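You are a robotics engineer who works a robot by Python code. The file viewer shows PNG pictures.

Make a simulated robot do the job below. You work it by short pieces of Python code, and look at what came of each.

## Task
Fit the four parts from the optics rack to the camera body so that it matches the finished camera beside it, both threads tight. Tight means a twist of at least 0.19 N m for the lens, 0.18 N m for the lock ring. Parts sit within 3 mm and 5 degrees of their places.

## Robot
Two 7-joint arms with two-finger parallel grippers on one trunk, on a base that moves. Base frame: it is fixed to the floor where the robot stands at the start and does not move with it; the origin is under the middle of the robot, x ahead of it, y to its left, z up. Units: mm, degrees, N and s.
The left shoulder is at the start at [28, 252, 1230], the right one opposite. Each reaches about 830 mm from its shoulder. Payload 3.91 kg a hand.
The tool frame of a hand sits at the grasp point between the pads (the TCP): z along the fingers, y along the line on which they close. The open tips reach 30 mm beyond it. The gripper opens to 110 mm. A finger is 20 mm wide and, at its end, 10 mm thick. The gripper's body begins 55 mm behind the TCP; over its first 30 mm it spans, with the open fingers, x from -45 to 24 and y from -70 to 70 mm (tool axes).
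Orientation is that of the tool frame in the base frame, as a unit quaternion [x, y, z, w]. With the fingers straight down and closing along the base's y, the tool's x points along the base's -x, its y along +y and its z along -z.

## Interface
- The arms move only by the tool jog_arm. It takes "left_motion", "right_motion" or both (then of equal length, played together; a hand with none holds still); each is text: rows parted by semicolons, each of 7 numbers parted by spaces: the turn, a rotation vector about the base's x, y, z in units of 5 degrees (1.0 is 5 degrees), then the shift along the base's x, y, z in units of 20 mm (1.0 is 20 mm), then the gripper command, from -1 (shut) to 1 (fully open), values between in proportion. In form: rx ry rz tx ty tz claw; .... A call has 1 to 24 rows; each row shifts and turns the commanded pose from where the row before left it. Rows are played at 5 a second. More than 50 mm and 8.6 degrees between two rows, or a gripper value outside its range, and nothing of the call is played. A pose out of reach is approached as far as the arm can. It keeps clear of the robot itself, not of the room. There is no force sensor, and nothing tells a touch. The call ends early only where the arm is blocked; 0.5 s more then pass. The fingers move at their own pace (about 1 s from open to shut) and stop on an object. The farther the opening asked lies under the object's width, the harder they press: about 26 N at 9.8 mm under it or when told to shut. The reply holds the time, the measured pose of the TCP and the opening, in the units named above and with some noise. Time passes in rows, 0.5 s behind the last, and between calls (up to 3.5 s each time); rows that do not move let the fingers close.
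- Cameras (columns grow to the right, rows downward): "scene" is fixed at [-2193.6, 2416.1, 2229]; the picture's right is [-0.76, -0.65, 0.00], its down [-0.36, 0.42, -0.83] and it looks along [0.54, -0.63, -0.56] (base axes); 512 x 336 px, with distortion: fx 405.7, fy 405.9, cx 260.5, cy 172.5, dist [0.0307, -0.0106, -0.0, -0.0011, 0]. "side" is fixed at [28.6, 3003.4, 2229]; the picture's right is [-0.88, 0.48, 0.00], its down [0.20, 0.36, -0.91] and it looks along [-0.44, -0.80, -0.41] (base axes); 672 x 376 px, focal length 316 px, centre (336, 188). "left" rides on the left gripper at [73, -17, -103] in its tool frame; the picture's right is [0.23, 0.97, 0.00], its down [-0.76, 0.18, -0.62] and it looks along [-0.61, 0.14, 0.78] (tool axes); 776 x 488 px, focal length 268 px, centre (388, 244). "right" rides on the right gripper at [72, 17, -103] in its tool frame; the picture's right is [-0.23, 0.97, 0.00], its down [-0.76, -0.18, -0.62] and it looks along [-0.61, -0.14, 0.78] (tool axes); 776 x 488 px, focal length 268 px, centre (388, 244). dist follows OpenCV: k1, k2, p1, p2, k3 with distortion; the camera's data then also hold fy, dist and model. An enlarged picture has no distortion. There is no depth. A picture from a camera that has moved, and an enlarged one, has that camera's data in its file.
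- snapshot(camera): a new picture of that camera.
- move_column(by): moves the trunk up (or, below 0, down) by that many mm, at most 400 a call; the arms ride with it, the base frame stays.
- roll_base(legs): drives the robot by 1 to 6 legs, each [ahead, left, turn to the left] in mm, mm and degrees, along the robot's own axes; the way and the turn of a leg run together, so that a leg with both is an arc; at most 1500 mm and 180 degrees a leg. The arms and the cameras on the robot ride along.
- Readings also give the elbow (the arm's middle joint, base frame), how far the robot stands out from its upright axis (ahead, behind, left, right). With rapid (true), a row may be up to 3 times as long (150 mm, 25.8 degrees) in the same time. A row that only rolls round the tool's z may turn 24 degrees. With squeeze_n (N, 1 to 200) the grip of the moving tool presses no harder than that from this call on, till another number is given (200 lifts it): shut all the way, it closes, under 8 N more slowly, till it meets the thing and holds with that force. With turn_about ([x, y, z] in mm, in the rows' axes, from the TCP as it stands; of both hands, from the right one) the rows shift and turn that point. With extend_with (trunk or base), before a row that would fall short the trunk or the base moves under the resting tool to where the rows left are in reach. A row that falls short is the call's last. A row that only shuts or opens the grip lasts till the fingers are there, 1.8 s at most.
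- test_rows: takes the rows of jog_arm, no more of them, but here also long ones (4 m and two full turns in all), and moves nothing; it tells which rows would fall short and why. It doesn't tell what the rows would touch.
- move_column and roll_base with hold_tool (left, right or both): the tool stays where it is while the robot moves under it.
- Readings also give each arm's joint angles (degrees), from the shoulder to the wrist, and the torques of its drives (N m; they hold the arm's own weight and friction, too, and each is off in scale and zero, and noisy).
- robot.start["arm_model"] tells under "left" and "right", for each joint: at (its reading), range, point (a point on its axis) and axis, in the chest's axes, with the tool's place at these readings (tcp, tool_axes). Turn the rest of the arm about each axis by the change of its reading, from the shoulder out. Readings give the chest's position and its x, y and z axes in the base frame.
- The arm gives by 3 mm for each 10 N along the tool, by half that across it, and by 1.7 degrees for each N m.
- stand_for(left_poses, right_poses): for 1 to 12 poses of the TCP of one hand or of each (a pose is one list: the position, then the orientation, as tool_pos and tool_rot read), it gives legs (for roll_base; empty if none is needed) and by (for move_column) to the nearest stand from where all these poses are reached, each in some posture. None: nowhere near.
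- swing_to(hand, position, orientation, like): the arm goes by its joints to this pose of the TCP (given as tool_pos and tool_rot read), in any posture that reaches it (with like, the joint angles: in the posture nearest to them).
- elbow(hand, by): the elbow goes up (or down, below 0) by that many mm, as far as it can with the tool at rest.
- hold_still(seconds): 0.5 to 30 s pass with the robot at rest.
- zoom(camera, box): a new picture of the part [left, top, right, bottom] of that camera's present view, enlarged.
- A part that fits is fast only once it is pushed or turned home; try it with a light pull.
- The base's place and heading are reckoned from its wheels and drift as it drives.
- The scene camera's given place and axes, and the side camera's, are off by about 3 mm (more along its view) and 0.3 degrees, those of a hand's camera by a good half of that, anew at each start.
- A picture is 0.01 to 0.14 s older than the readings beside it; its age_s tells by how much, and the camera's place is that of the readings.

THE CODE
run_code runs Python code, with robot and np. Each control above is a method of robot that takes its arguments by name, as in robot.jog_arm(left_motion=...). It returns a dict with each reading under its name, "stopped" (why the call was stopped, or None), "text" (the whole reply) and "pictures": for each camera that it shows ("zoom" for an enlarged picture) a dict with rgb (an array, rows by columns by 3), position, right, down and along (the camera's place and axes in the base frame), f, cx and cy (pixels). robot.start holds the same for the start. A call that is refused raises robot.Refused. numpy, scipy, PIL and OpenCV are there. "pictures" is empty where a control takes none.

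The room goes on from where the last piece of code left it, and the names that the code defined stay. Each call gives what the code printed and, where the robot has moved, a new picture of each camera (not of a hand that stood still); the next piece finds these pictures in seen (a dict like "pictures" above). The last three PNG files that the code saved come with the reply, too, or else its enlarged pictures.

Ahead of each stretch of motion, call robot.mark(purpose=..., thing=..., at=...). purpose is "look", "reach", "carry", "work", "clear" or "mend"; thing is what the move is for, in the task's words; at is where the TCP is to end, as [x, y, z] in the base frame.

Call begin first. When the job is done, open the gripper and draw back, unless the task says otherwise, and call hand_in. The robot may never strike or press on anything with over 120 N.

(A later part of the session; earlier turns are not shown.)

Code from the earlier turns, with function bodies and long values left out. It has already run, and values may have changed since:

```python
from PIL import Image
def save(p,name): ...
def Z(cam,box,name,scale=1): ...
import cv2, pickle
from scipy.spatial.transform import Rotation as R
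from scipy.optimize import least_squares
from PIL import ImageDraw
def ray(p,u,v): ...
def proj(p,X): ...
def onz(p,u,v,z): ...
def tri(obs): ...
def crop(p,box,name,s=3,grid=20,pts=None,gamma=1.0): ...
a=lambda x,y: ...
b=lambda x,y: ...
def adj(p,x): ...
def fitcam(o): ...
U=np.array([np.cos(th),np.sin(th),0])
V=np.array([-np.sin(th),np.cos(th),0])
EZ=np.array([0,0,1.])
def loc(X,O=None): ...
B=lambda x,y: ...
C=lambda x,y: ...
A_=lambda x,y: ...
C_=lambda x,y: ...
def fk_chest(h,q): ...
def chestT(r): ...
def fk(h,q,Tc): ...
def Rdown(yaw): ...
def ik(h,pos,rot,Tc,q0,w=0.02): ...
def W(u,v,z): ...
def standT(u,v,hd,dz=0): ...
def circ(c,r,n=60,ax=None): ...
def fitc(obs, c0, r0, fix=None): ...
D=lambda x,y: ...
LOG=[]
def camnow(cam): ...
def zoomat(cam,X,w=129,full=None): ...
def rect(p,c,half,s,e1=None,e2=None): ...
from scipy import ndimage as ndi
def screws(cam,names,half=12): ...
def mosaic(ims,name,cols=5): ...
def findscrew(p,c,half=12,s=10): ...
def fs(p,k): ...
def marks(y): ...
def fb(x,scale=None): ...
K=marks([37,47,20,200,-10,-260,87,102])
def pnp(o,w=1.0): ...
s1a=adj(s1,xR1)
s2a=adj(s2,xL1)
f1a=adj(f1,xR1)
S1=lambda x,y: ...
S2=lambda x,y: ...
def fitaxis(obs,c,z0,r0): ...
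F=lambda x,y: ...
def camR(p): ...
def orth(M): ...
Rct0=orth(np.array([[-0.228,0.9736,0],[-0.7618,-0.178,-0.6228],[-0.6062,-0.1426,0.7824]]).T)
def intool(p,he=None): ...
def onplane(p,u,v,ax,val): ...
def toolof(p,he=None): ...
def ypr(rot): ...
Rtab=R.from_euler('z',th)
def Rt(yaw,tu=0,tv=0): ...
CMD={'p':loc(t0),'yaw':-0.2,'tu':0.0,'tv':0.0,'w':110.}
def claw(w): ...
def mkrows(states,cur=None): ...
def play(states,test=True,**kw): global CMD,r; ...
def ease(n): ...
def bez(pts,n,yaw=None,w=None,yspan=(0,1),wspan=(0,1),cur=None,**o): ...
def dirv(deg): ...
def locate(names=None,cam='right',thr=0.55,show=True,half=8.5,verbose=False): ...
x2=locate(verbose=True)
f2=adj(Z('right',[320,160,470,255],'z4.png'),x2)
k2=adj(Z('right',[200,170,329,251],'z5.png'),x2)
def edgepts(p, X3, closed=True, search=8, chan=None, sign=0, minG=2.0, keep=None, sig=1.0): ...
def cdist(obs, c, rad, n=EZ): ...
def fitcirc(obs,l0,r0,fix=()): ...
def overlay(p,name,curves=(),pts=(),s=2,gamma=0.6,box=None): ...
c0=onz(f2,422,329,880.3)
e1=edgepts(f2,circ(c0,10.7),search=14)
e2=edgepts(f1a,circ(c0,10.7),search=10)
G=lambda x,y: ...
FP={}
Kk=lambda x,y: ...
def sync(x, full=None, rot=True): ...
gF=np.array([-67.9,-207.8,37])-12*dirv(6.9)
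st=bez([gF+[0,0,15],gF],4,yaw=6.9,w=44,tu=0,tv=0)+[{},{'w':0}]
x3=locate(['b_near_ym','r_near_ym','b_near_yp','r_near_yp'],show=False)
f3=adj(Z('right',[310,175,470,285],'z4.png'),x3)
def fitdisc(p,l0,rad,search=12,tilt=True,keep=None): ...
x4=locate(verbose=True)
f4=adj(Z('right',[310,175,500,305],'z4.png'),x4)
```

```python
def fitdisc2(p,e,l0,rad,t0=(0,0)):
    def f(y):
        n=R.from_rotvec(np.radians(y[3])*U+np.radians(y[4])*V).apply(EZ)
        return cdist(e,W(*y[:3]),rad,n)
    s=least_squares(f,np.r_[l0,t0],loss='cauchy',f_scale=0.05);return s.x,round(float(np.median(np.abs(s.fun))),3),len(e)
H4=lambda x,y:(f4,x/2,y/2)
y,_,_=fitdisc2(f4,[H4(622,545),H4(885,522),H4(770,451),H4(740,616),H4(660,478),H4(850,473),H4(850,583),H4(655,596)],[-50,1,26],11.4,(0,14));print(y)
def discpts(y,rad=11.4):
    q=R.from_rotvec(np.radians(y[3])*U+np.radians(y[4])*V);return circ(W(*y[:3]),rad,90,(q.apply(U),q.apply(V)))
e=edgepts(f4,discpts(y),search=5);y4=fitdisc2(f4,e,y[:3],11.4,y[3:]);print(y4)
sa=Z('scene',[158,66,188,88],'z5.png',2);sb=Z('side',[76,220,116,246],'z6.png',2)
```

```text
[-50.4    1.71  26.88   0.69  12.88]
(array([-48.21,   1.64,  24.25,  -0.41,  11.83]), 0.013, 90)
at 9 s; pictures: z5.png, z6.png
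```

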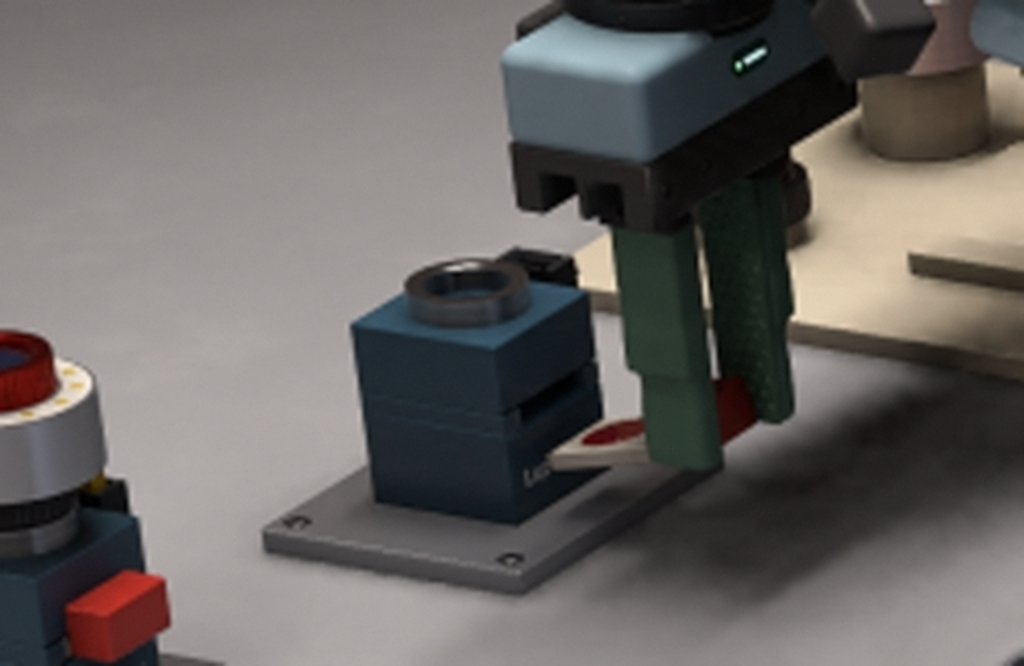

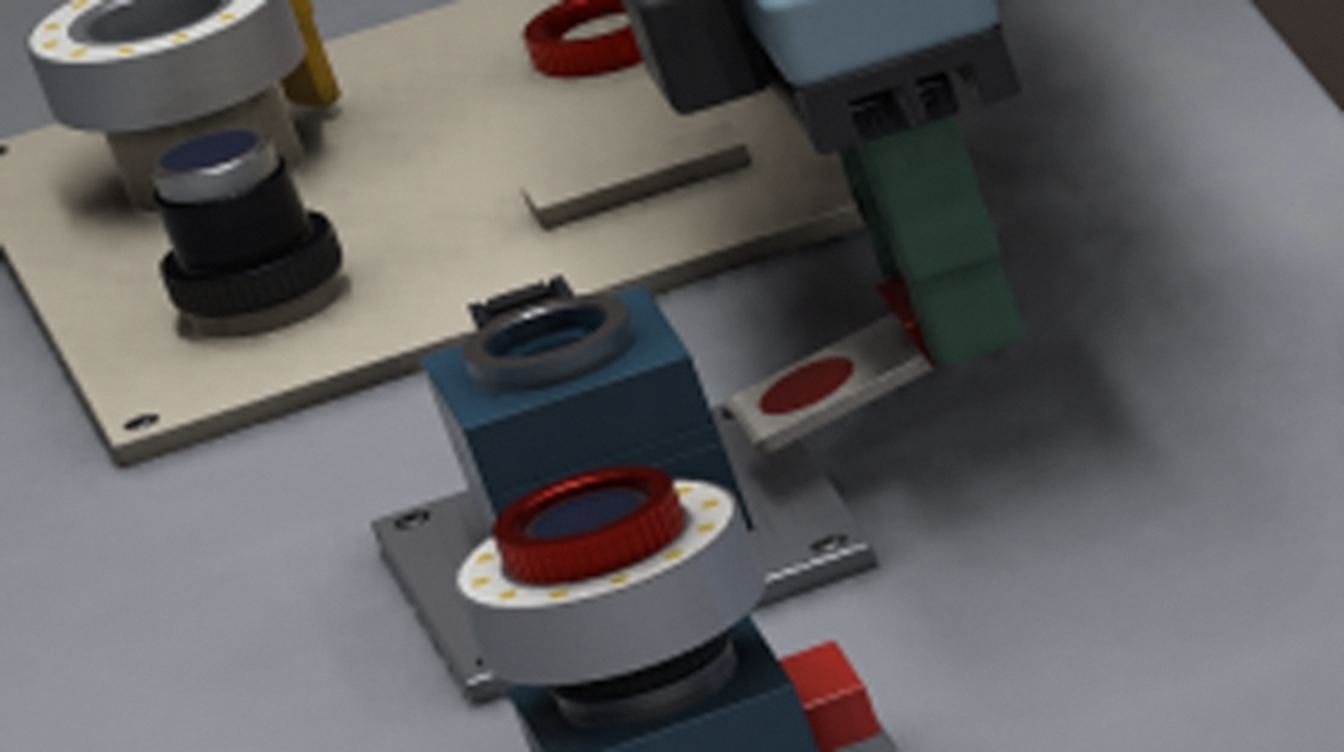

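```python
def Rf(tu,tv,yaw): return Rtab*R.from_rotvec(np.radians([tu,tv,0]))*R.from_euler('z',yaw,degrees=True)
def fpts(y,loc_pts): return W(*y[:3])+Rf(*y[3:6]).apply(loc_pts)
def seg(a_,b_,n=25): return np.linspace(a_,b_,n)
def linedist(obs,A,Bp):
    t=(Bp-A)/np.linalg.norm(Bp-A);out=[]
    for p,u,v in obs:
        o,d=ray(p,u,v);n=np.cross(t,d);n/=np.linalg.norm(n);out.append((A-o)@n)
    return np.array(out)
FE={'hb':([-38.96,-12,-4.76],[-38.96,10,-4.76]),'ht':([-25.44,-12,8.76],[-25.44,10,8.76]),'side':([-12,-14.9,0],[13,-14.9,0])}
def fitfilter(p,y0,off=None,search=6,use=('hb','ht','side'),name=None,disc=True,prior=None):
    y=np.array(y0,float)
    for sr in(search,3):
        ed=edgepts(p,fpts(y,circ([0,0,0],11.4,90)),search=sr) if disc else []
        el={k:edgepts(p,fpts(y,seg(*FE[k])),closed=False,search=sr,minG=1) for k in use}
        def f(y):
            out=[cdist(ed,W(*y[:3]),11.4,Rf(*y[3:6]).apply(EZ))] if disc else []
            for k in use: out.append(linedist(el[k],*fpts(y,np.array(FE[k])))-(off[k] if off else 0))
            if prior is not None: out.append(prior(y))
            return np.concatenate(out)
        s=least_squares(f,y,loss='cauchy',f_scale=0.05);y=s.x
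    if name: overlay(p,name,[fpts(y,circ([0,0,0],11.4,90))]+[fpts(y,seg(*FE[k])) for k in FE],ed+sum(el.values(),[]))
    return y,round(float(np.median(np.abs(s.fun))),3)
# offsets of the rounded edges, from the picture taken while it lay flat
y3=np.array([-42.86,-204.53,13.0,0,0,7.05])
OFF={k:float(np.median(linedist(edgepts(f3,fpts(y3,seg(*FE[k])),closed=False,search=6,minG=1),*fpts(y3,np.array(FE[k]))))) for k in FE};print(OFF)
print(fitfilter(f3,y3,OFF))
y0=[-48.21,1.64,24.25,-0.1,11.83,0]
y4,e=fitfilter(f4,y0,OFF,search=10,name='z4.png');print(y4,e)
f4b=adj(robot.zoom(camera='right',box=[310,175,500,305])['pictures']['zoom'],x4)
print(fitfilter(f4b,y4,OFF))
for nm,y,p in(('before',y3,f3),('now',y4,f4)):
    t,q=toolof(p);print(nm,[q.inv().apply(fpts(y,np.array(c))-t) for c in([-39.2,0,-5],[-25.2,0,-5],[-25.2,0,9],[-39.2,0,9])])
```

```text
{'hb': 0.036139004080441815, 'ht': 0.5500069571426289, 'side': -0.15691414524754632}
(array([ -43.02, -204.53,   13.21,    0.09,    0.19,    6.94]), 0.009)
[-48.21   1.64  24.26  -0.43  11.89  -0.82] 0.025
(array([-48.23,   1.64,  24.29,  -0.44,  11.91,  -0.77]), 0.024)
before [array([ 1.63, -0.11, 28.91]), array([-12.36,  -0.12,  28.97]), array([-12.43,  -0.14,  14.97]), array([ 1.57, -0.13, 14.91])]
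now [array([ 3.05,  0.68, 29.99]), array([-10.64,   0.46,  32.95]), array([-13.59,   0.54,  19.26]), array([ 0.09,  0.76, 16.31])]
at 9 s; pictures: z4.png
```

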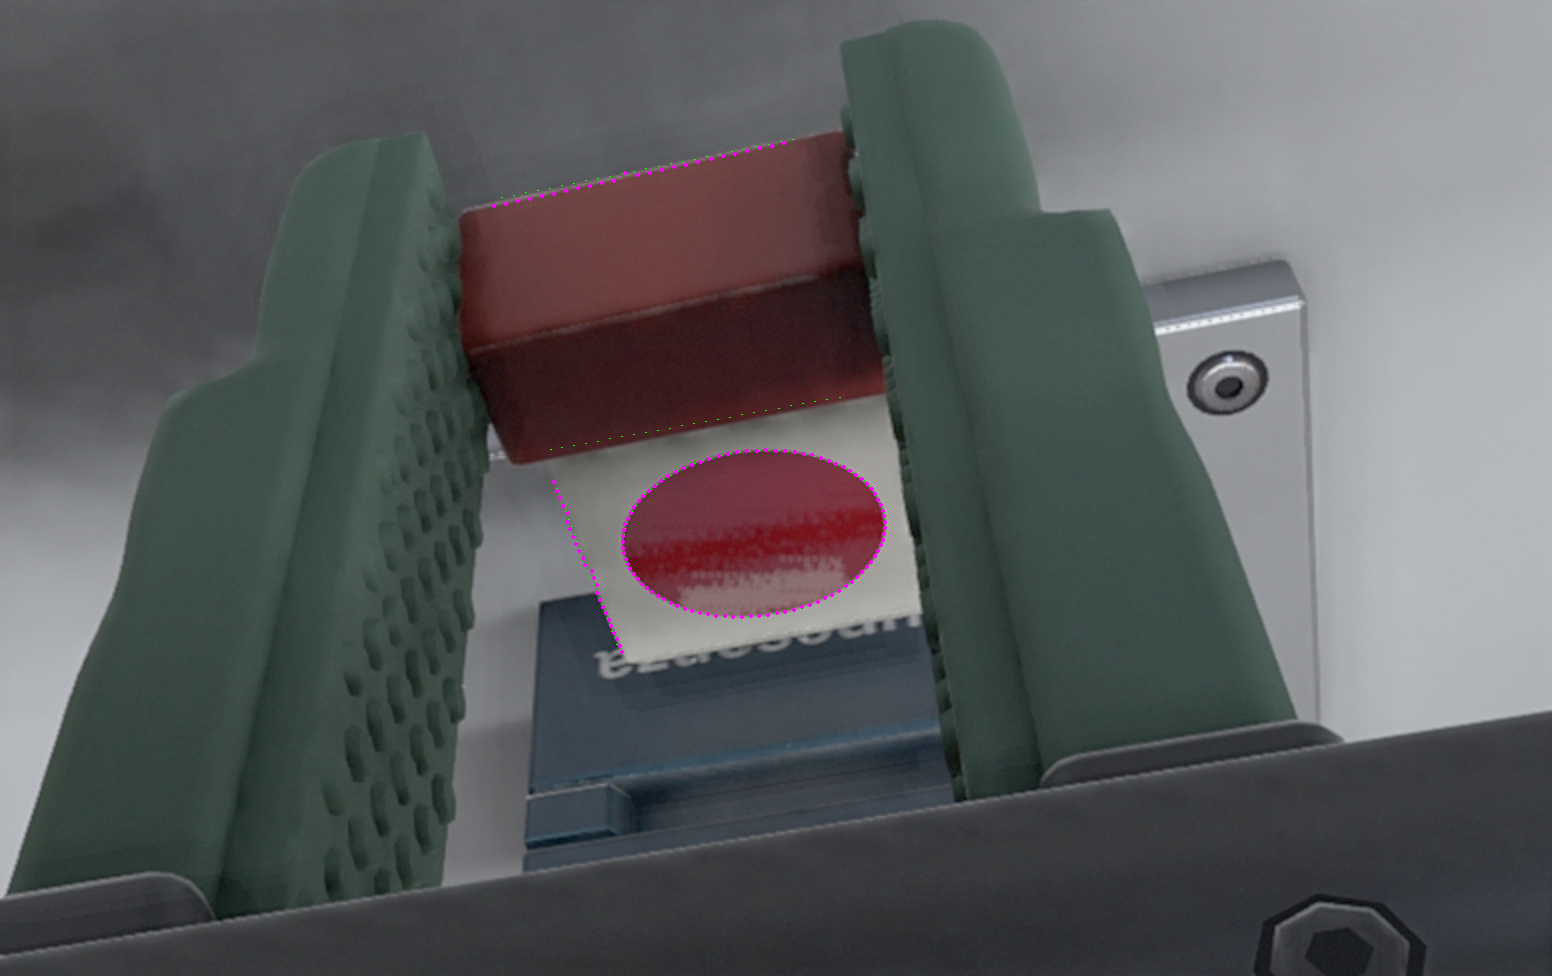

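```python
r=robot.hold_still(seconds=0.5);print(r['t'],r['right_gripper_width'],loc(r['right_tool_pos']),r['right_joint torques'])
x5=locate(['s_near_ym','b_near_yp','r_near_yp'],show=False)
f5=adj(robot.zoom(camera='right',box=[310,175,500,305])['pictures']['zoom'],x5)
y5,e=fitfilter(f5,y4,OFF,search=12,name='z4.png');print(y5,e)
```

```text
9.4 28.5 [-85.81  -0.24  58.3 ] [18.64, 1.32, 7.0, 0.47, 0.05, -0.19, -0.03]
3 ['s_near_ym', 'b_near_yp', 'r_near_yp'] res 0.02 corr [ 0.09 -0.01 -0.11] [ 0.49 -0.48 -1.69]
  tool [-84.83   1.28  57.56] [-0.06 -0.34 -0.03]  minus cmd [-0.83  1.08  0.16] [-0.06 -0.34 -0.03]
[-48.34   1.33  24.41  -0.36  11.86  -0.91] 0.026
at 9 s; pictures: scene, side, z4.png
```

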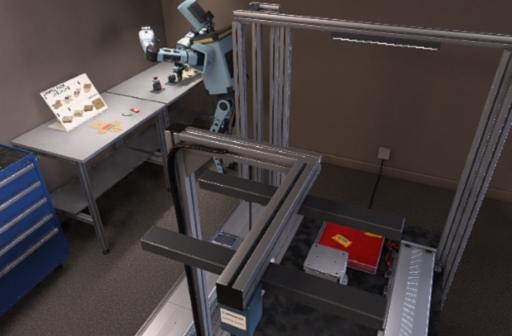

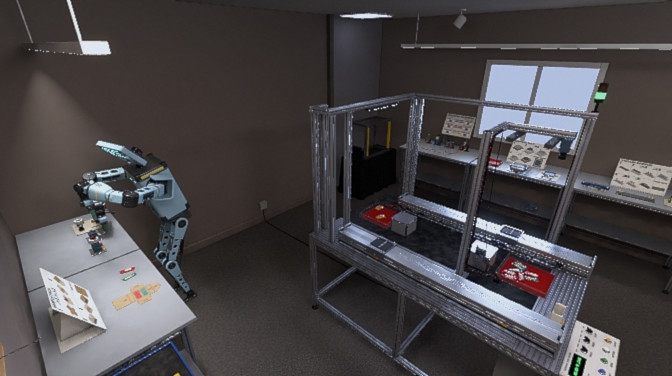

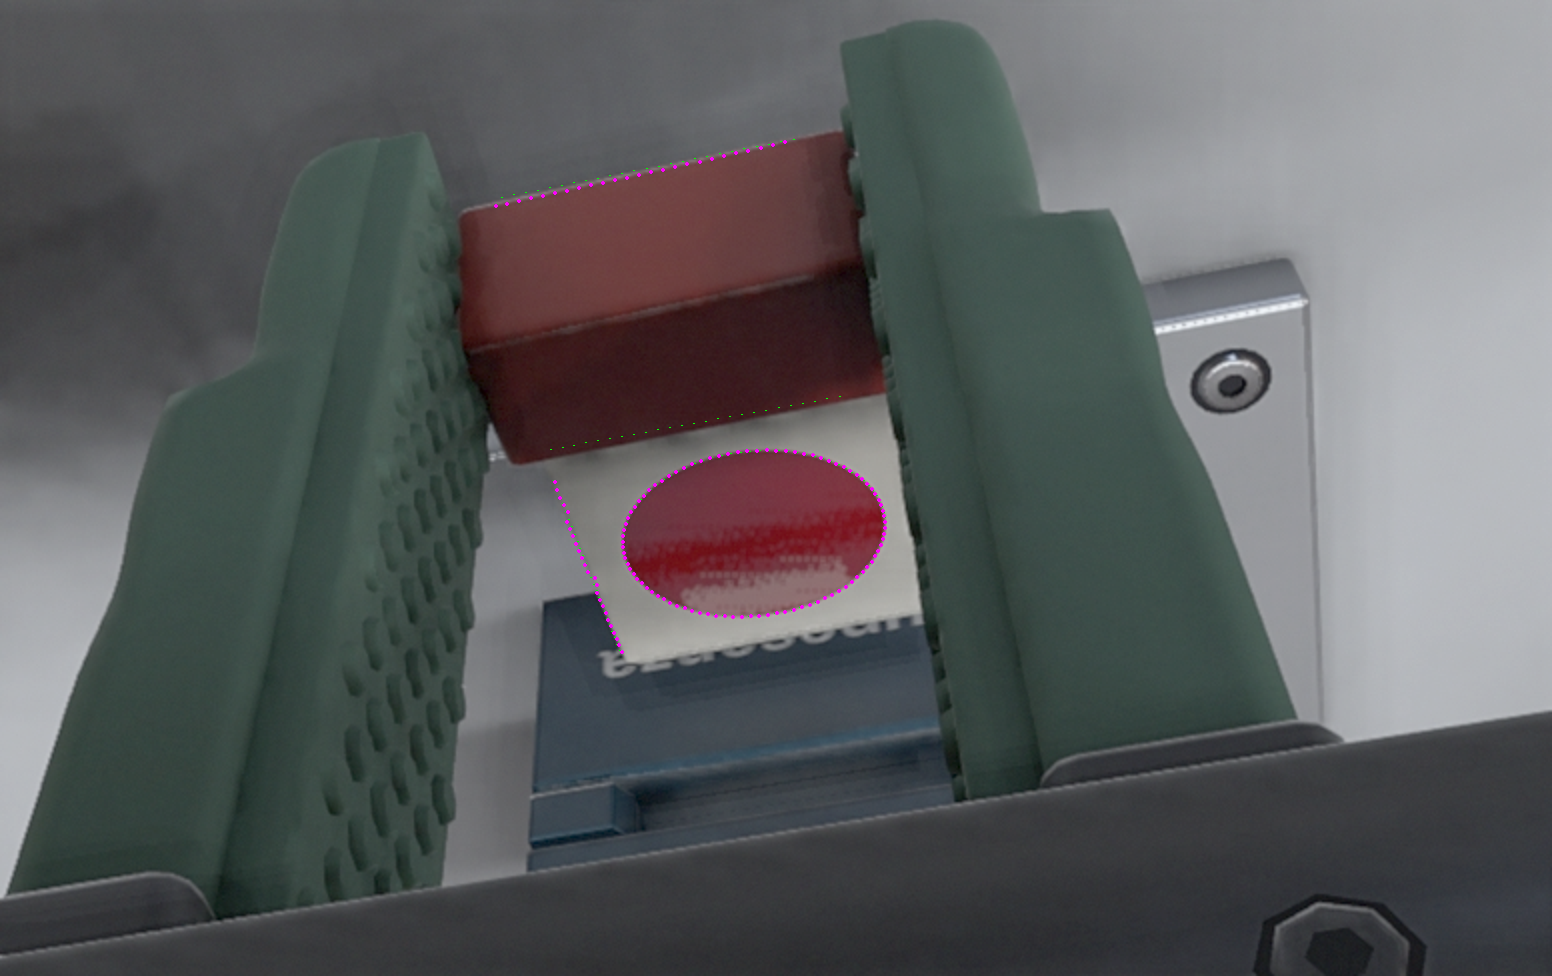

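```python
FE['ht']=([-25.44-0.42,-12,8.76-0.36],[-25.44-0.42,10,8.76-0.36])
OFF={k:float(np.median(linedist(edgepts(f3,fpts(y3,seg(*FE[k])),closed=False,search=6,minG=1),*fpts(y3,np.array(FE[k]))))) for k in FE};print(OFF)
for use in(('hb','ht','side'),('ht','side'),('ht',)):
    y5,e=fitfilter(f5,y4,OFF,search=8,use=use,name='z4.png');print(use,y5,e)
y5,e=fitfilter(f5,y4,OFF,search=8,use=('hb','ht','side'),name='z4.png')
# slot edges in this view
H5=lambda x,y:(f5,x/2,y/2)
for nm,xy in {'floor chamfer outer':(700,760),'wall ym bottom in':(612,785),'wall ym top in':(619,833),'roof outer':(700,831),'body bottom':(543,601)}.items():
    o,d=ray(*H5(*xy));t_=((W(-25,0,0)-o)@U)/(d@U);print(nm,loc(o+t_*d))
crop(f5,(240,340,500,450),'c1.png',6,gamma=0.5,grid=20)
```

```text
{'hb': 0.036139004080441815, 'ht': 0.1104909835277467, 'side': -0.15691414524754632}
('hb', 'ht', 'side') [-48.37   1.33  24.44  -0.38  11.87  -0.78] 0.026
('ht', 'side') [-48.48   1.35  24.58  -0.39  11.87  -0.64] 0.016
('ht',) [-48.34   1.34  24.4   -0.32  11.8   -8.33] 0.015
floor chamfer outer [-25.    -8.59  26.82]
wall ym bottom in [-25.   -17.06  28.19]
wall ym top in [-25.   -16.31  34.35]
roof outer [-25.    -8.77  35.68]
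body bottom [-25.   -24.95  -0.04]
at 9 s; pictures: z4.png, c1.png
```

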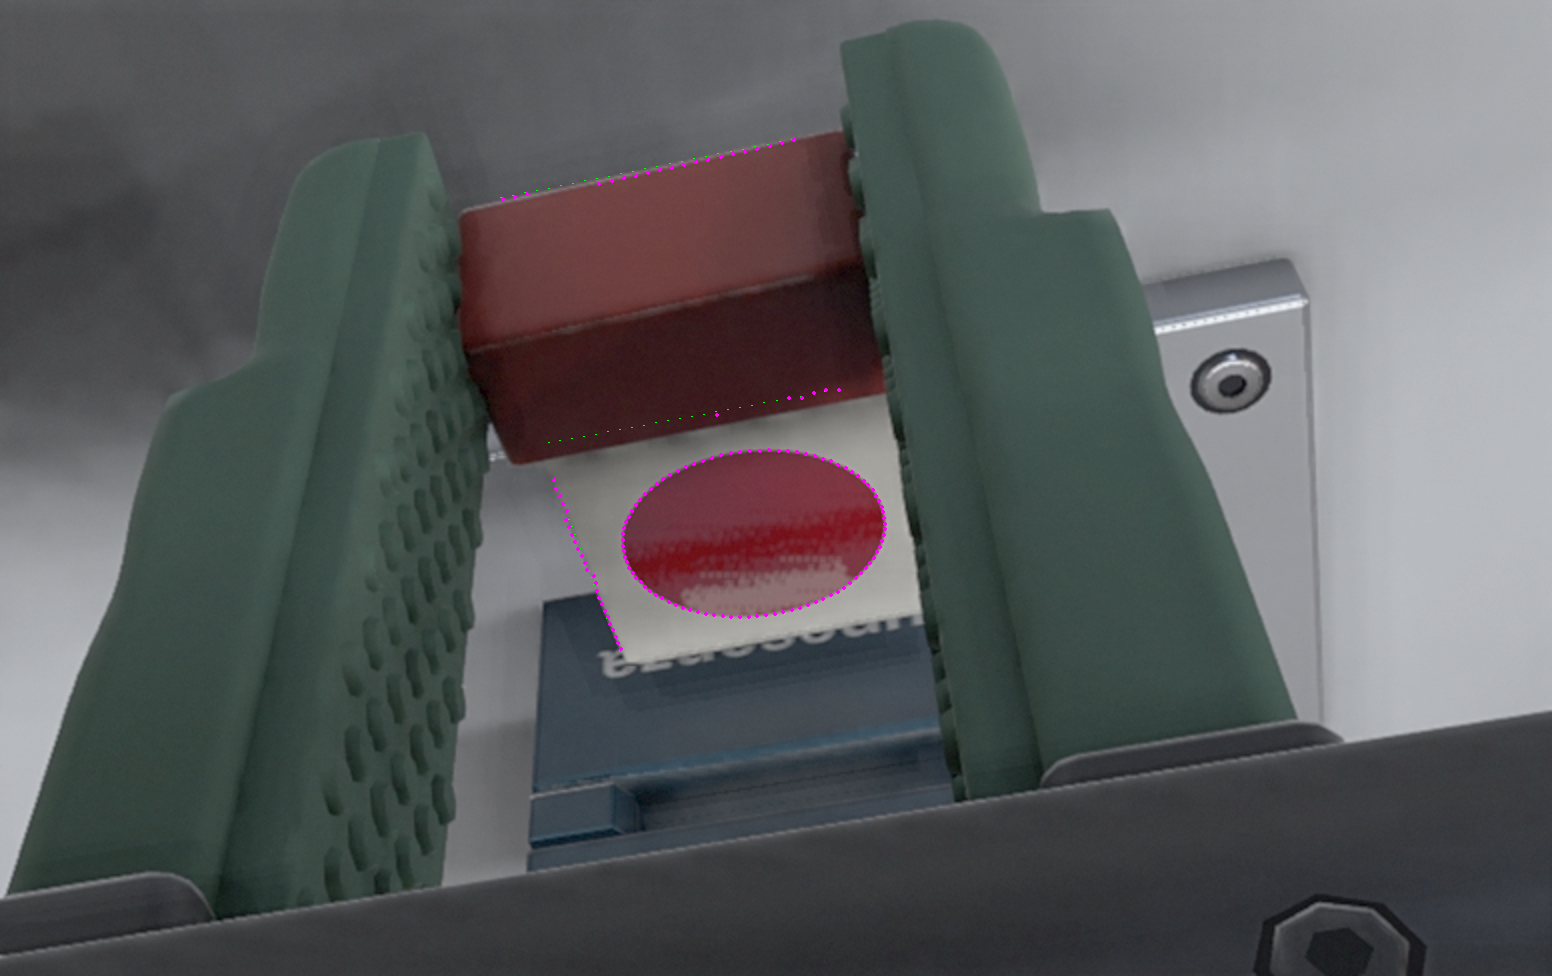

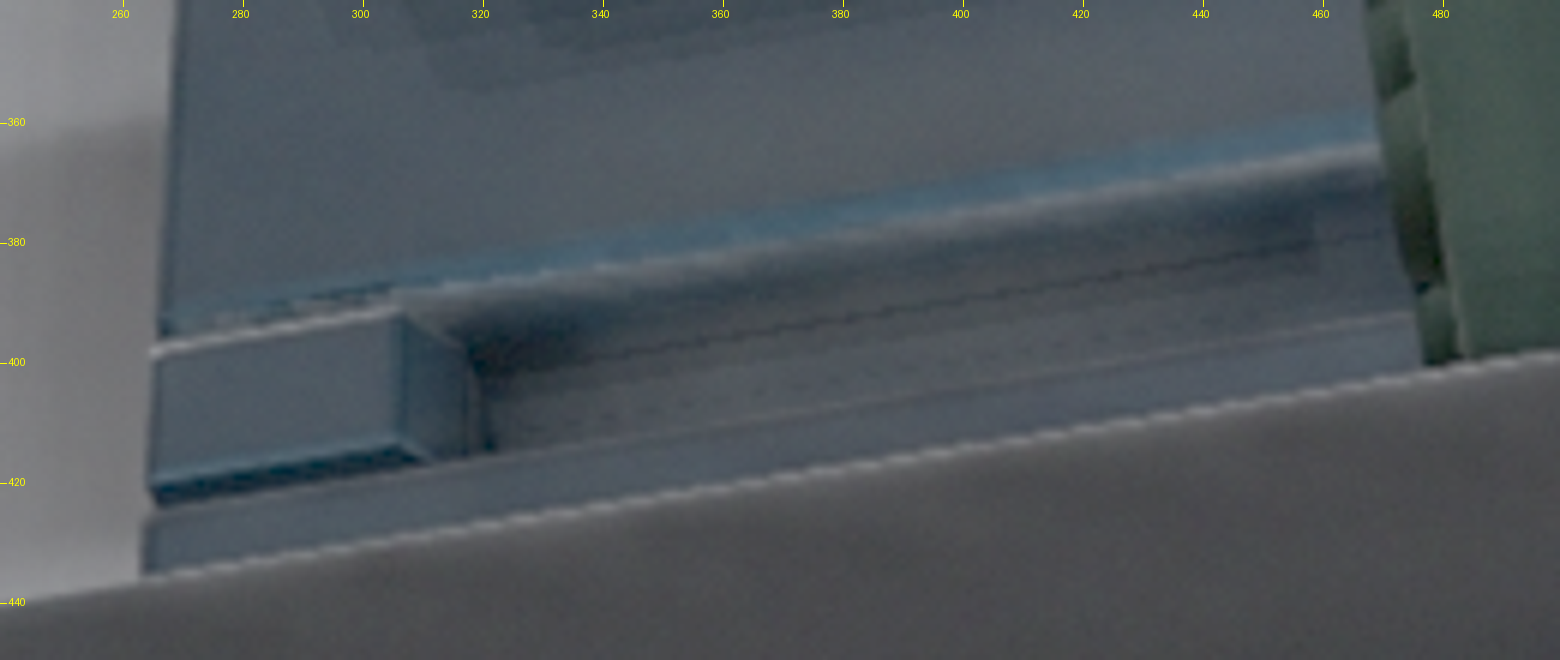

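```python
FE['ht']=([-25.44+0.2,-12,8.76+0.2],[-25.44+0.2,10,8.76+0.2])
OFF={k:float(np.median(linedist(edgepts(f3,fpts(y3,seg(*FE[k])),closed=False,search=8,minG=3),*fpts(y3,np.array(FE[k]))))) for k in FE};print(OFF)
y5,e=fitfilter(f5,y4,OFF,search=8,use=('ht','side'));print(y5,e)
def setpose(t,q,nearyaw):
    a_=(Rtab.inv()*q*R.from_quat([0,1,0,0]).inv())
    def f(x): return (Rt(x[2],x[0],x[1])*q.inv()).as_rotvec()
    x=least_squares(f,[0,0,nearyaw]).x
    return dict(p=loc(t),tu=x[0],tv=x[1],yaw=x[2])
def toolfor(p,y,ygoal):
    # tool pose that brings the held part from its seen pose y to ygoal
    t,q=toolof(p);D=Rf(*ygoal[3:6])*Rf(*y[3:6]).inv()
    return setpose(W(*ygoal[:3])+D.apply(t-W(*y[:3])),D*q,CMD['yaw']+ygoal[5]-y[5])
sync(x5)
yy=y5.copy();yy[3]=-0.2;yy[5]=-0.3
g=toolfor(f5,yy,np.array([-43.6,0,33.7,0,0,0]));print(g)
print('finger corner vs handle face', (toolof(f5)[0]+toolof(f5)[1].apply([-10,0,30])-fpts(y5,np.array([-25.,0,0])))@Rf(*y5[3:]).apply([1,0,0]))
robot.mark(purpose='carry',thing='filter slide',at=list(W(*g['p'])+43.6*U))
play(bez([g['p']+[-3,0,0],g['p']],6,yaw=g['yaw'],tu=g['tu'],tv=g['tv']))
x6=locate(show=False)
f6=adj(robot.zoom(camera='right',box=[310,175,500,305])['pictures']['zoom'],x6)
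y6,e=fitfilter(f6,[-43.6,0,33.7,0,0,0],OFF,search=14,use=('ht','side'),name='z4.png');print(y6,e)
```

```text
{'hb': 0.036139004080441815, 'ht': 0.27034578197668335, 'side': -0.15691414524754632}
[-48.43   1.34  24.52  -0.42  11.86   0.02] 0.016
CMD {'p': array([-84.83,   1.28,  57.56]), 'yaw': np.float64(-0.03486038681279524), 'tu': np.float64(-0.05559804023283062), 'tv': np.float64(-0.33954814546853423), 'w': 0}
{'p': array([-86.01,  -0.38,  58.55]), 'tu': np.float64(0.20782424510672895), 'tv': np.float64(-12.201274289892421), 'yaw': np.float64(0.2586024765585069)}
finger corner vs handle face -1.2972648507020668
stopped None t 11.0 read [-86.41  -3.19  59.6 ] [  0.17 -12.01   0.25] w 28.5 cmd [-86.01  -0.38  58.55] 0.26
  q [111.3, 11.1, -117.9, 107.9, -105.2, 64.4, -78.8] tq [17.73, 0.52, 6.61, 0.63, -0.22, -0.15, 0.02]
6 ['s_near_ym', 'b_near_yp', 's_near_yp', 'r_near_yp', 'b_far_ym', 's_far_ym'] res 0.18 corr [ 0.05  0.18 -0.05] [ 0.25 -0.47 -1.35]
  tool [-85.21  -1.03  58.54] [  0.21 -11.89   0.26]  minus cmd [ 0.8  -0.65 -0.01] [-0.    0.31  0.  ]
[-43.99  -0.63  34.36   0.     0.66   0.37] 0.025
at 11 s; pictures: scene, right, side, z4.png
```

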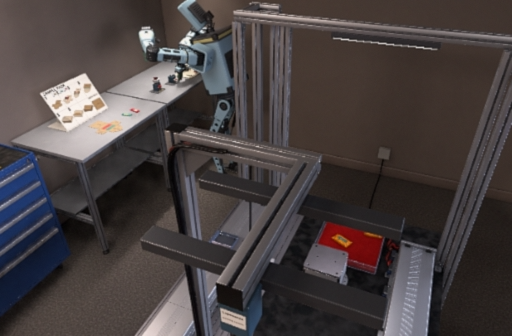

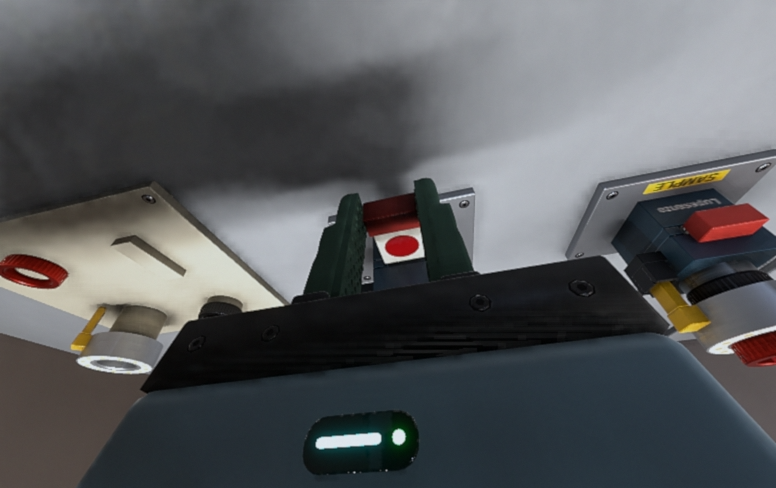

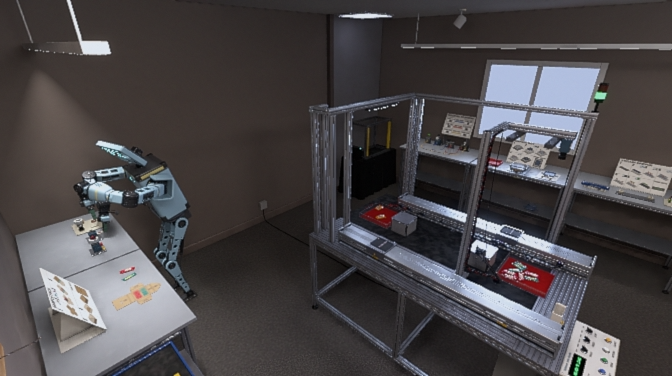

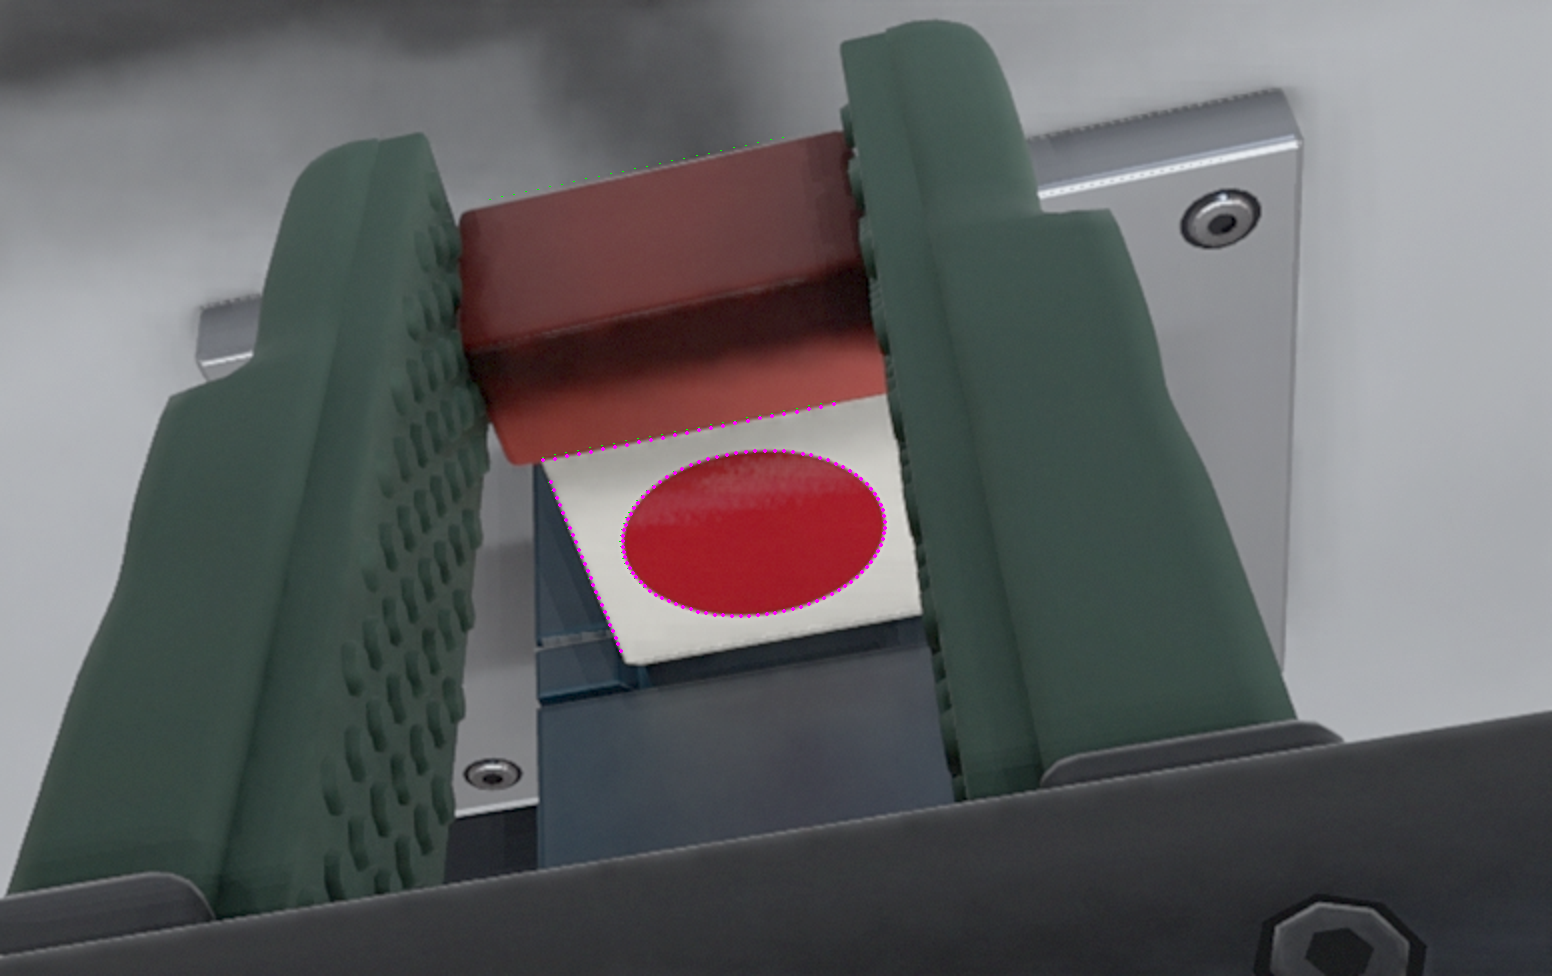

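```python
sync(x6)
yy=np.array([-43.5,-0.65,33.9,0,0.45,0.35])
g=toolfor(f6,yy,np.array([-42.5,0,33.7,0,0,0]));print(g)
st=[dict(g)]+[{'p':g['p']+[d,0,0]} for d in(2,4.5,8,13,19,25,30,33)]
play(st)
x7=locate(show=False)
f7=adj(robot.zoom(camera='right',box=[310,175,500,305])['pictures']['zoom'],x7)
t6,q6=toolof(f6);t7,q7=toolof(f7);Dq=q7*q6.inv()
hpts=lambda Dq,t:[t+Dq.apply(fpts(y6,seg(*FE[k]))-t6) for k in FE]
overlay(f7,'z4.png',hpts(Dq,t7))
print('disc',loc(t7+Dq.apply(W(*yy[:3])-t6)))
```

```text
CMD {'p': array([-85.21,  -1.03,  58.54]), 'yaw': np.float64(0.2631552986961754), 'tu': np.float64(0.2070248129358735), 'tv': np.float64(-11.894179486455734), 'w': 0}
{'p': array([-84.4 ,  -0.12,  58.01]), 'tu': np.float64(0.1326921334007878), 'tv': np.float64(-12.432377170922308), 'yaw': np.float64(-0.07003145044090034)}
stopped None t 13.1 read [-51.41  -1.04  57.7 ] [  0.22 -12.47   0.27] w 28.5 cmd [-51.4   -0.12  58.01] -0.07
  q [110.5, 11.0, -117.4, 101.4, -103.3, 63.3, -85.2] tq [18.11, 0.41, 6.94, 0.22, -0.25, -0.14, 0.02]
7 ['b_near_ym', 's_near_ym', 'b_near_yp', 'r_near_yp', 's_far_ym', 'b_far_yp', 'r_far_yp'] res 1.17 corr [ 0.09  0.03 -0.06] [ 1.17 -0.1  -2.32]
  tool [-51.16  -0.6   57.92] [  0.39 -12.49   0.2 ]  minus cmd [ 0.24 -0.47 -0.09] [ 0.26 -0.06  0.27]
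disc [-9.19 -0.15 33.73]
at 13 s; pictures: scene, right, side, z4.png
```

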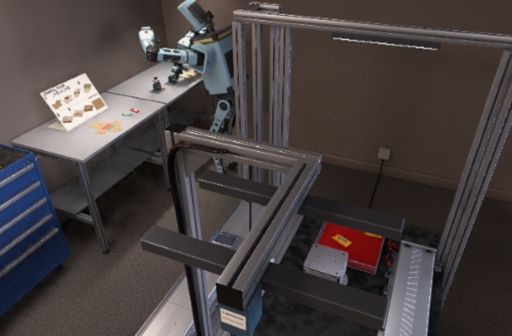

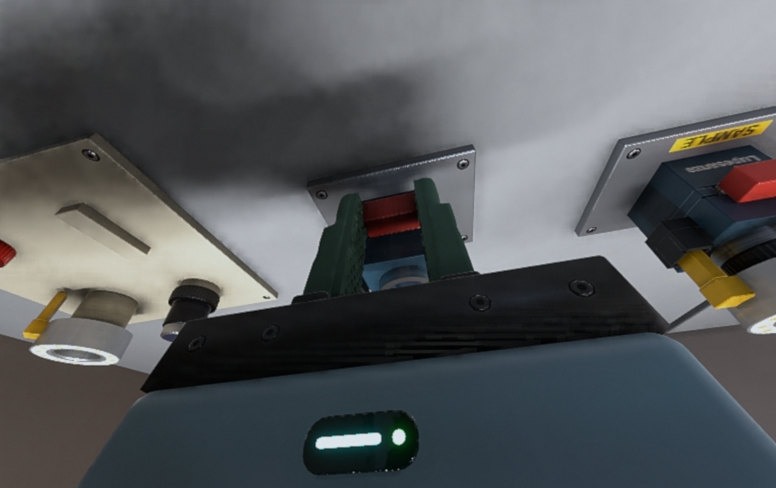

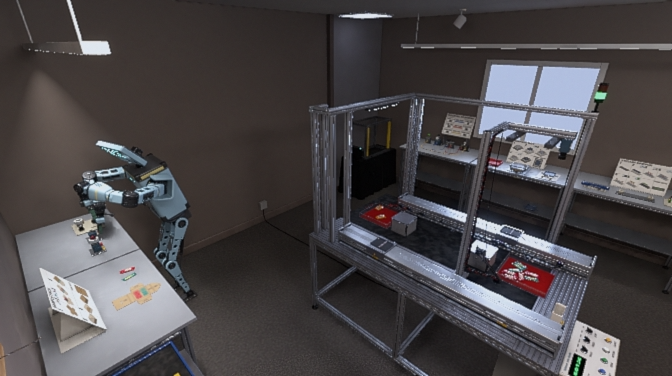

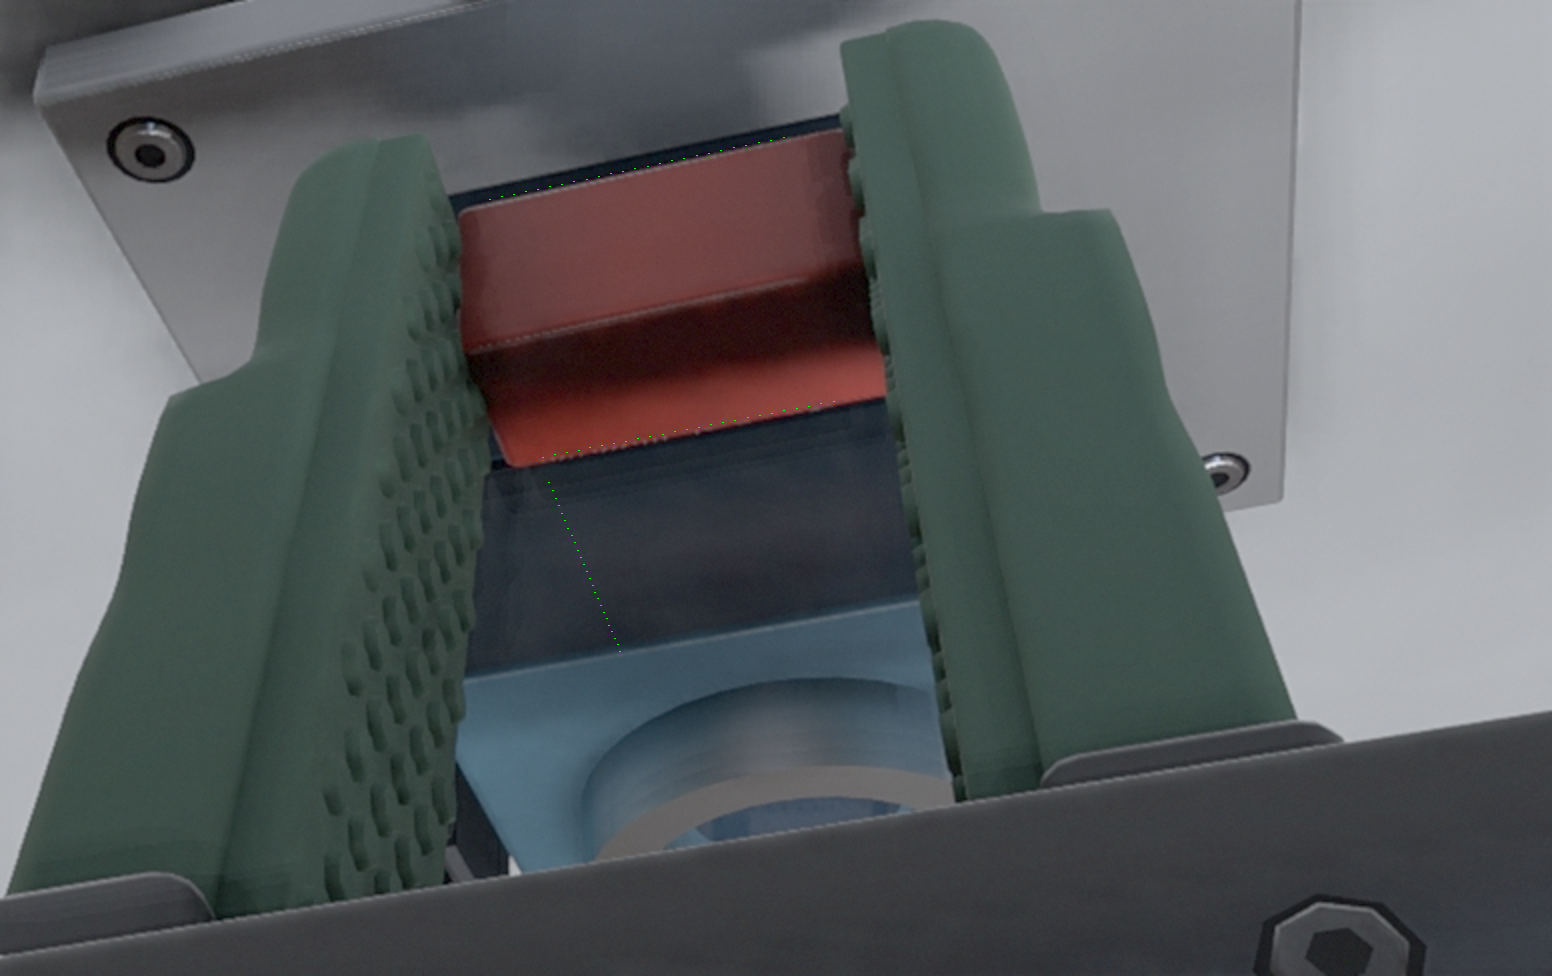

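```python
def pnp(o,w=1.0):
    def f(x,ks):
        r_=[]
        for k in ks:
            p,u,v=o[k];r_+=list((proj(adj(p,x),K[k])[0]-[u,v])/0.15)
        return np.array(r_+list(w*x[:3]/0.003)+list(w*x[3:]/1.5))
    ks=list(o)
    while True:
        s=least_squares(f,np.zeros(6),args=(ks,),x_scale=[1e-3]*3+[1]*3)
        e=np.linalg.norm(s.fun[:-6].reshape(-1,2),axis=1)*0.15
        if e.max()<0.35 or len(ks)<=4: break
        print('   drop',ks.pop(int(e.argmax())),round(e.max(),2))
    return s.x,e.max()
robot.mark(purpose='work',thing='filter slide',at=list(W(*(CMD['p']+[9.2,0,0]))))
p0=CMD['p'].copy()
play([{'p':p0+[d,0,0]} for d in(3,5.5,7.5,9,10,10.6)])
x8=locate(['b_near_ym','s_near_ym','b_near_yp','r_near_yp','s_far_ym','r_far_yp'],show=False)
f8=adj(robot.zoom(camera='right',box=[310,175,500,305])['pictures']['zoom'],x8)
t8,q8=toolof(f8);Dq=q8*q6.inv()
overlay(f8,'z4.png',hpts(Dq,t8)[:2]+[fpts(np.array([0,0,33.7,0,0,0]),seg(*FE[k])) for k in('hb','ht')])
print('disc',loc(t8+Dq.apply(W(*yy[:3])-t6)))
for k in('hb','ht'):
    e=edgepts(f8,fpts(np.array([0,0,33.7,0,0,0]),seg(*FE[k])),closed=False,search=14,minG=3)
    print(k,np.median([loc(onz(*q,867.3+33.7+FE[k][0][2]))[0] for q in e]),FE[k][0][0])
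```

```text
stopped None t 14.5 read [-42.32  -1.45  58.8 ] [  0.22 -12.35   0.13] w 28.5 cmd [-40.8   -0.12  58.01] -0.07
  q [110.7, 10.6, -118.0, 99.3, -101.8, 62.3, -87.2] tq [19.52, 1.59, 7.12, -2.21, -1.1, -0.1, -0.09]
6 ['b_near_ym', 's_near_ym', 'b_near_yp', 'r_near_yp', 's_far_ym', 'r_far_yp'] res 0.03 corr [ 0.08 -0.12 -0.05] [ 0.95 -0.41 -1.3 ]
  tool [-42.78  -0.55  58.01] [  0.39 -12.36   0.19]  minus cmd [-1.97 -0.42  0.  ] [0.26 0.07 0.26]
disc [-0.86 -0.1  33.73]
hb -40.892085865035796 -38.96
ht -25.47487705670784 -25.240000000000002
at 15 s; pictures: scene, right, side, z4.png
```

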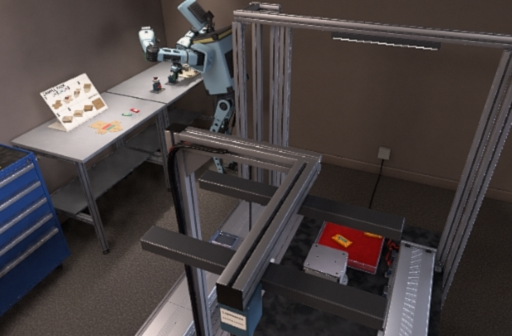

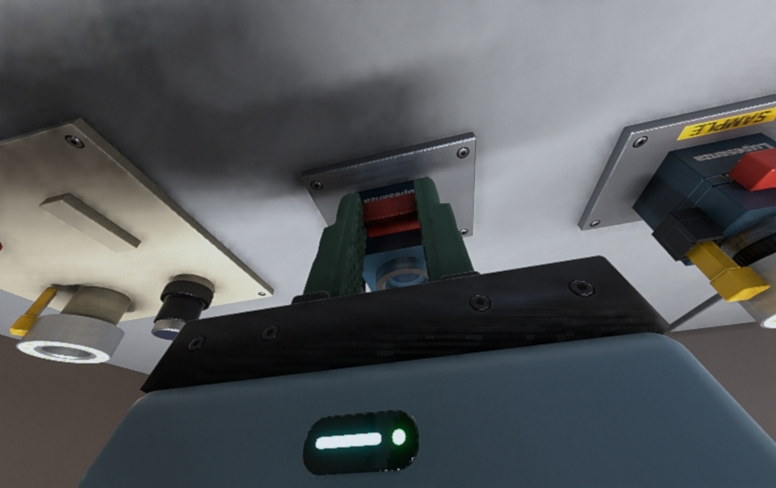

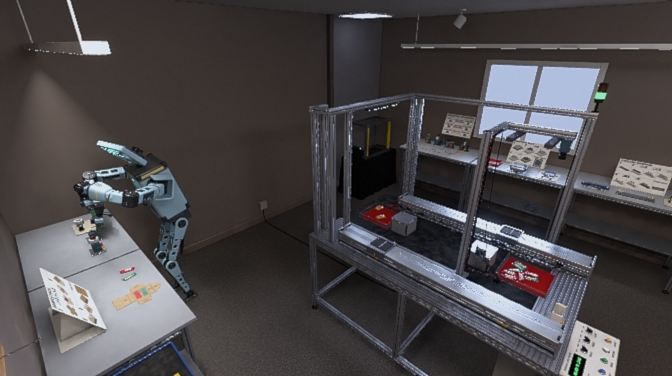

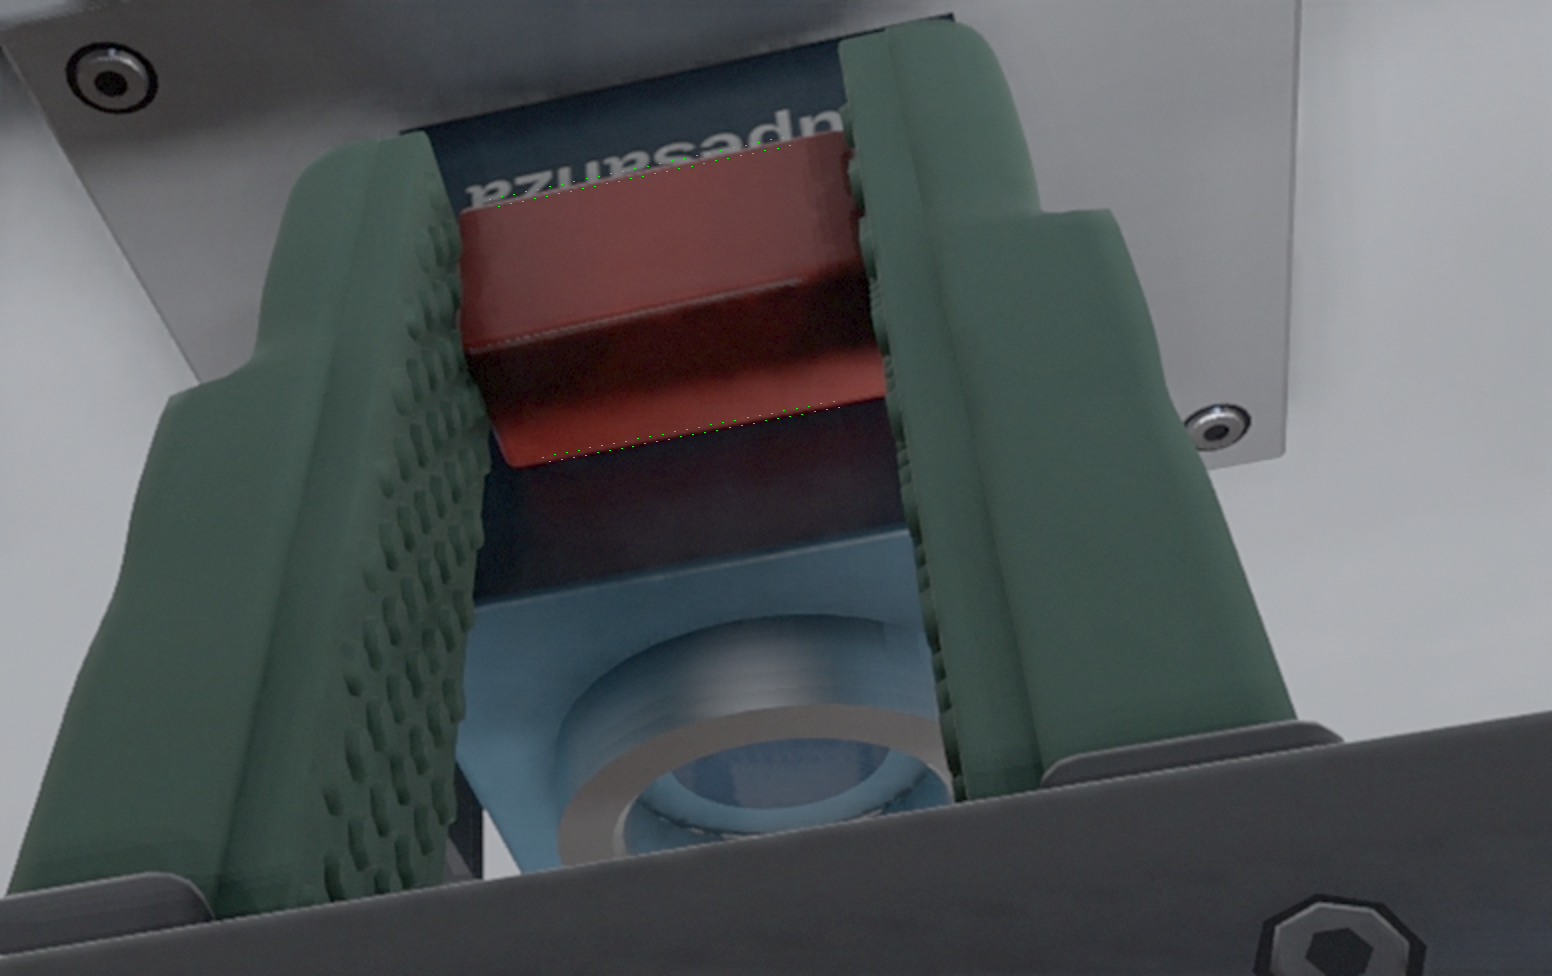

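```python
def jac(rr,h='right',pt=None):
    q=np.array(rr[h+'_joint angles'],float);Tc=chestT(rr);T0,_=fk(h,q,Tc);J=np.zeros((6,7))
    P0=T0@np.r_[pt if pt is not None else [0,0,0],1]
    for i in range(7):
        dq=q.copy();dq[i]+=0.01;T1,_=fk(h,dq,Tc)
        dp=(T1@np.r_[pt if pt is not None else [0,0,0],1]-P0)[:3]/1000/np.radians(0.01);dw=R.from_matrix(T1[:3,:3]@T0[:3,:3].T).as_rotvec()/np.radians(0.01)
        J[:,i]=np.r_[Rtab.inv().apply(dp),Rtab.inv().apply(dw)]
    return J
def push(r0,r1,pt=(0,0,25)):
    dt=np.array(r1['right_joint torques'])-np.array(r0['right_joint torques'])
    J=jac(r1,pt=np.array(pt,float));w=1/np.array([.5,.5,.3,.3,.08,.08,.04])
    F=np.linalg.lstsq((J[:3].T)*w[:,None],dt*w,rcond=None)[0];return F,dt-J[:3].T@F
print(push(LOG[-2],LOG[-1]))
# same edge on the finished camera, by the same method, from the left hand's view and an earlier right view
for p in(s2a,s1a):
    e=edgepts(p,fpts(np.array([20,200,33.7,0,0,0]),seg(*FE['ht'])),closed=False,search=6,minG=3)
    print('sample ht',np.median([loc(onz(*q,867.3+33.7+FE['ht'][0][2]))[0]-20 for q in e]))
Z('scene',[160,68,184,86],'z5.png',2);
```

```text
(array([ 5.01,  0.05, -0.37]), array([-0.08,  0.03,  0.1 , -0.43,  0.07, -0.  , -0.11]))
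sample ht -25.893637629023544
sample ht -25.496531107825856
at 15 s; pictures: z5.png
```

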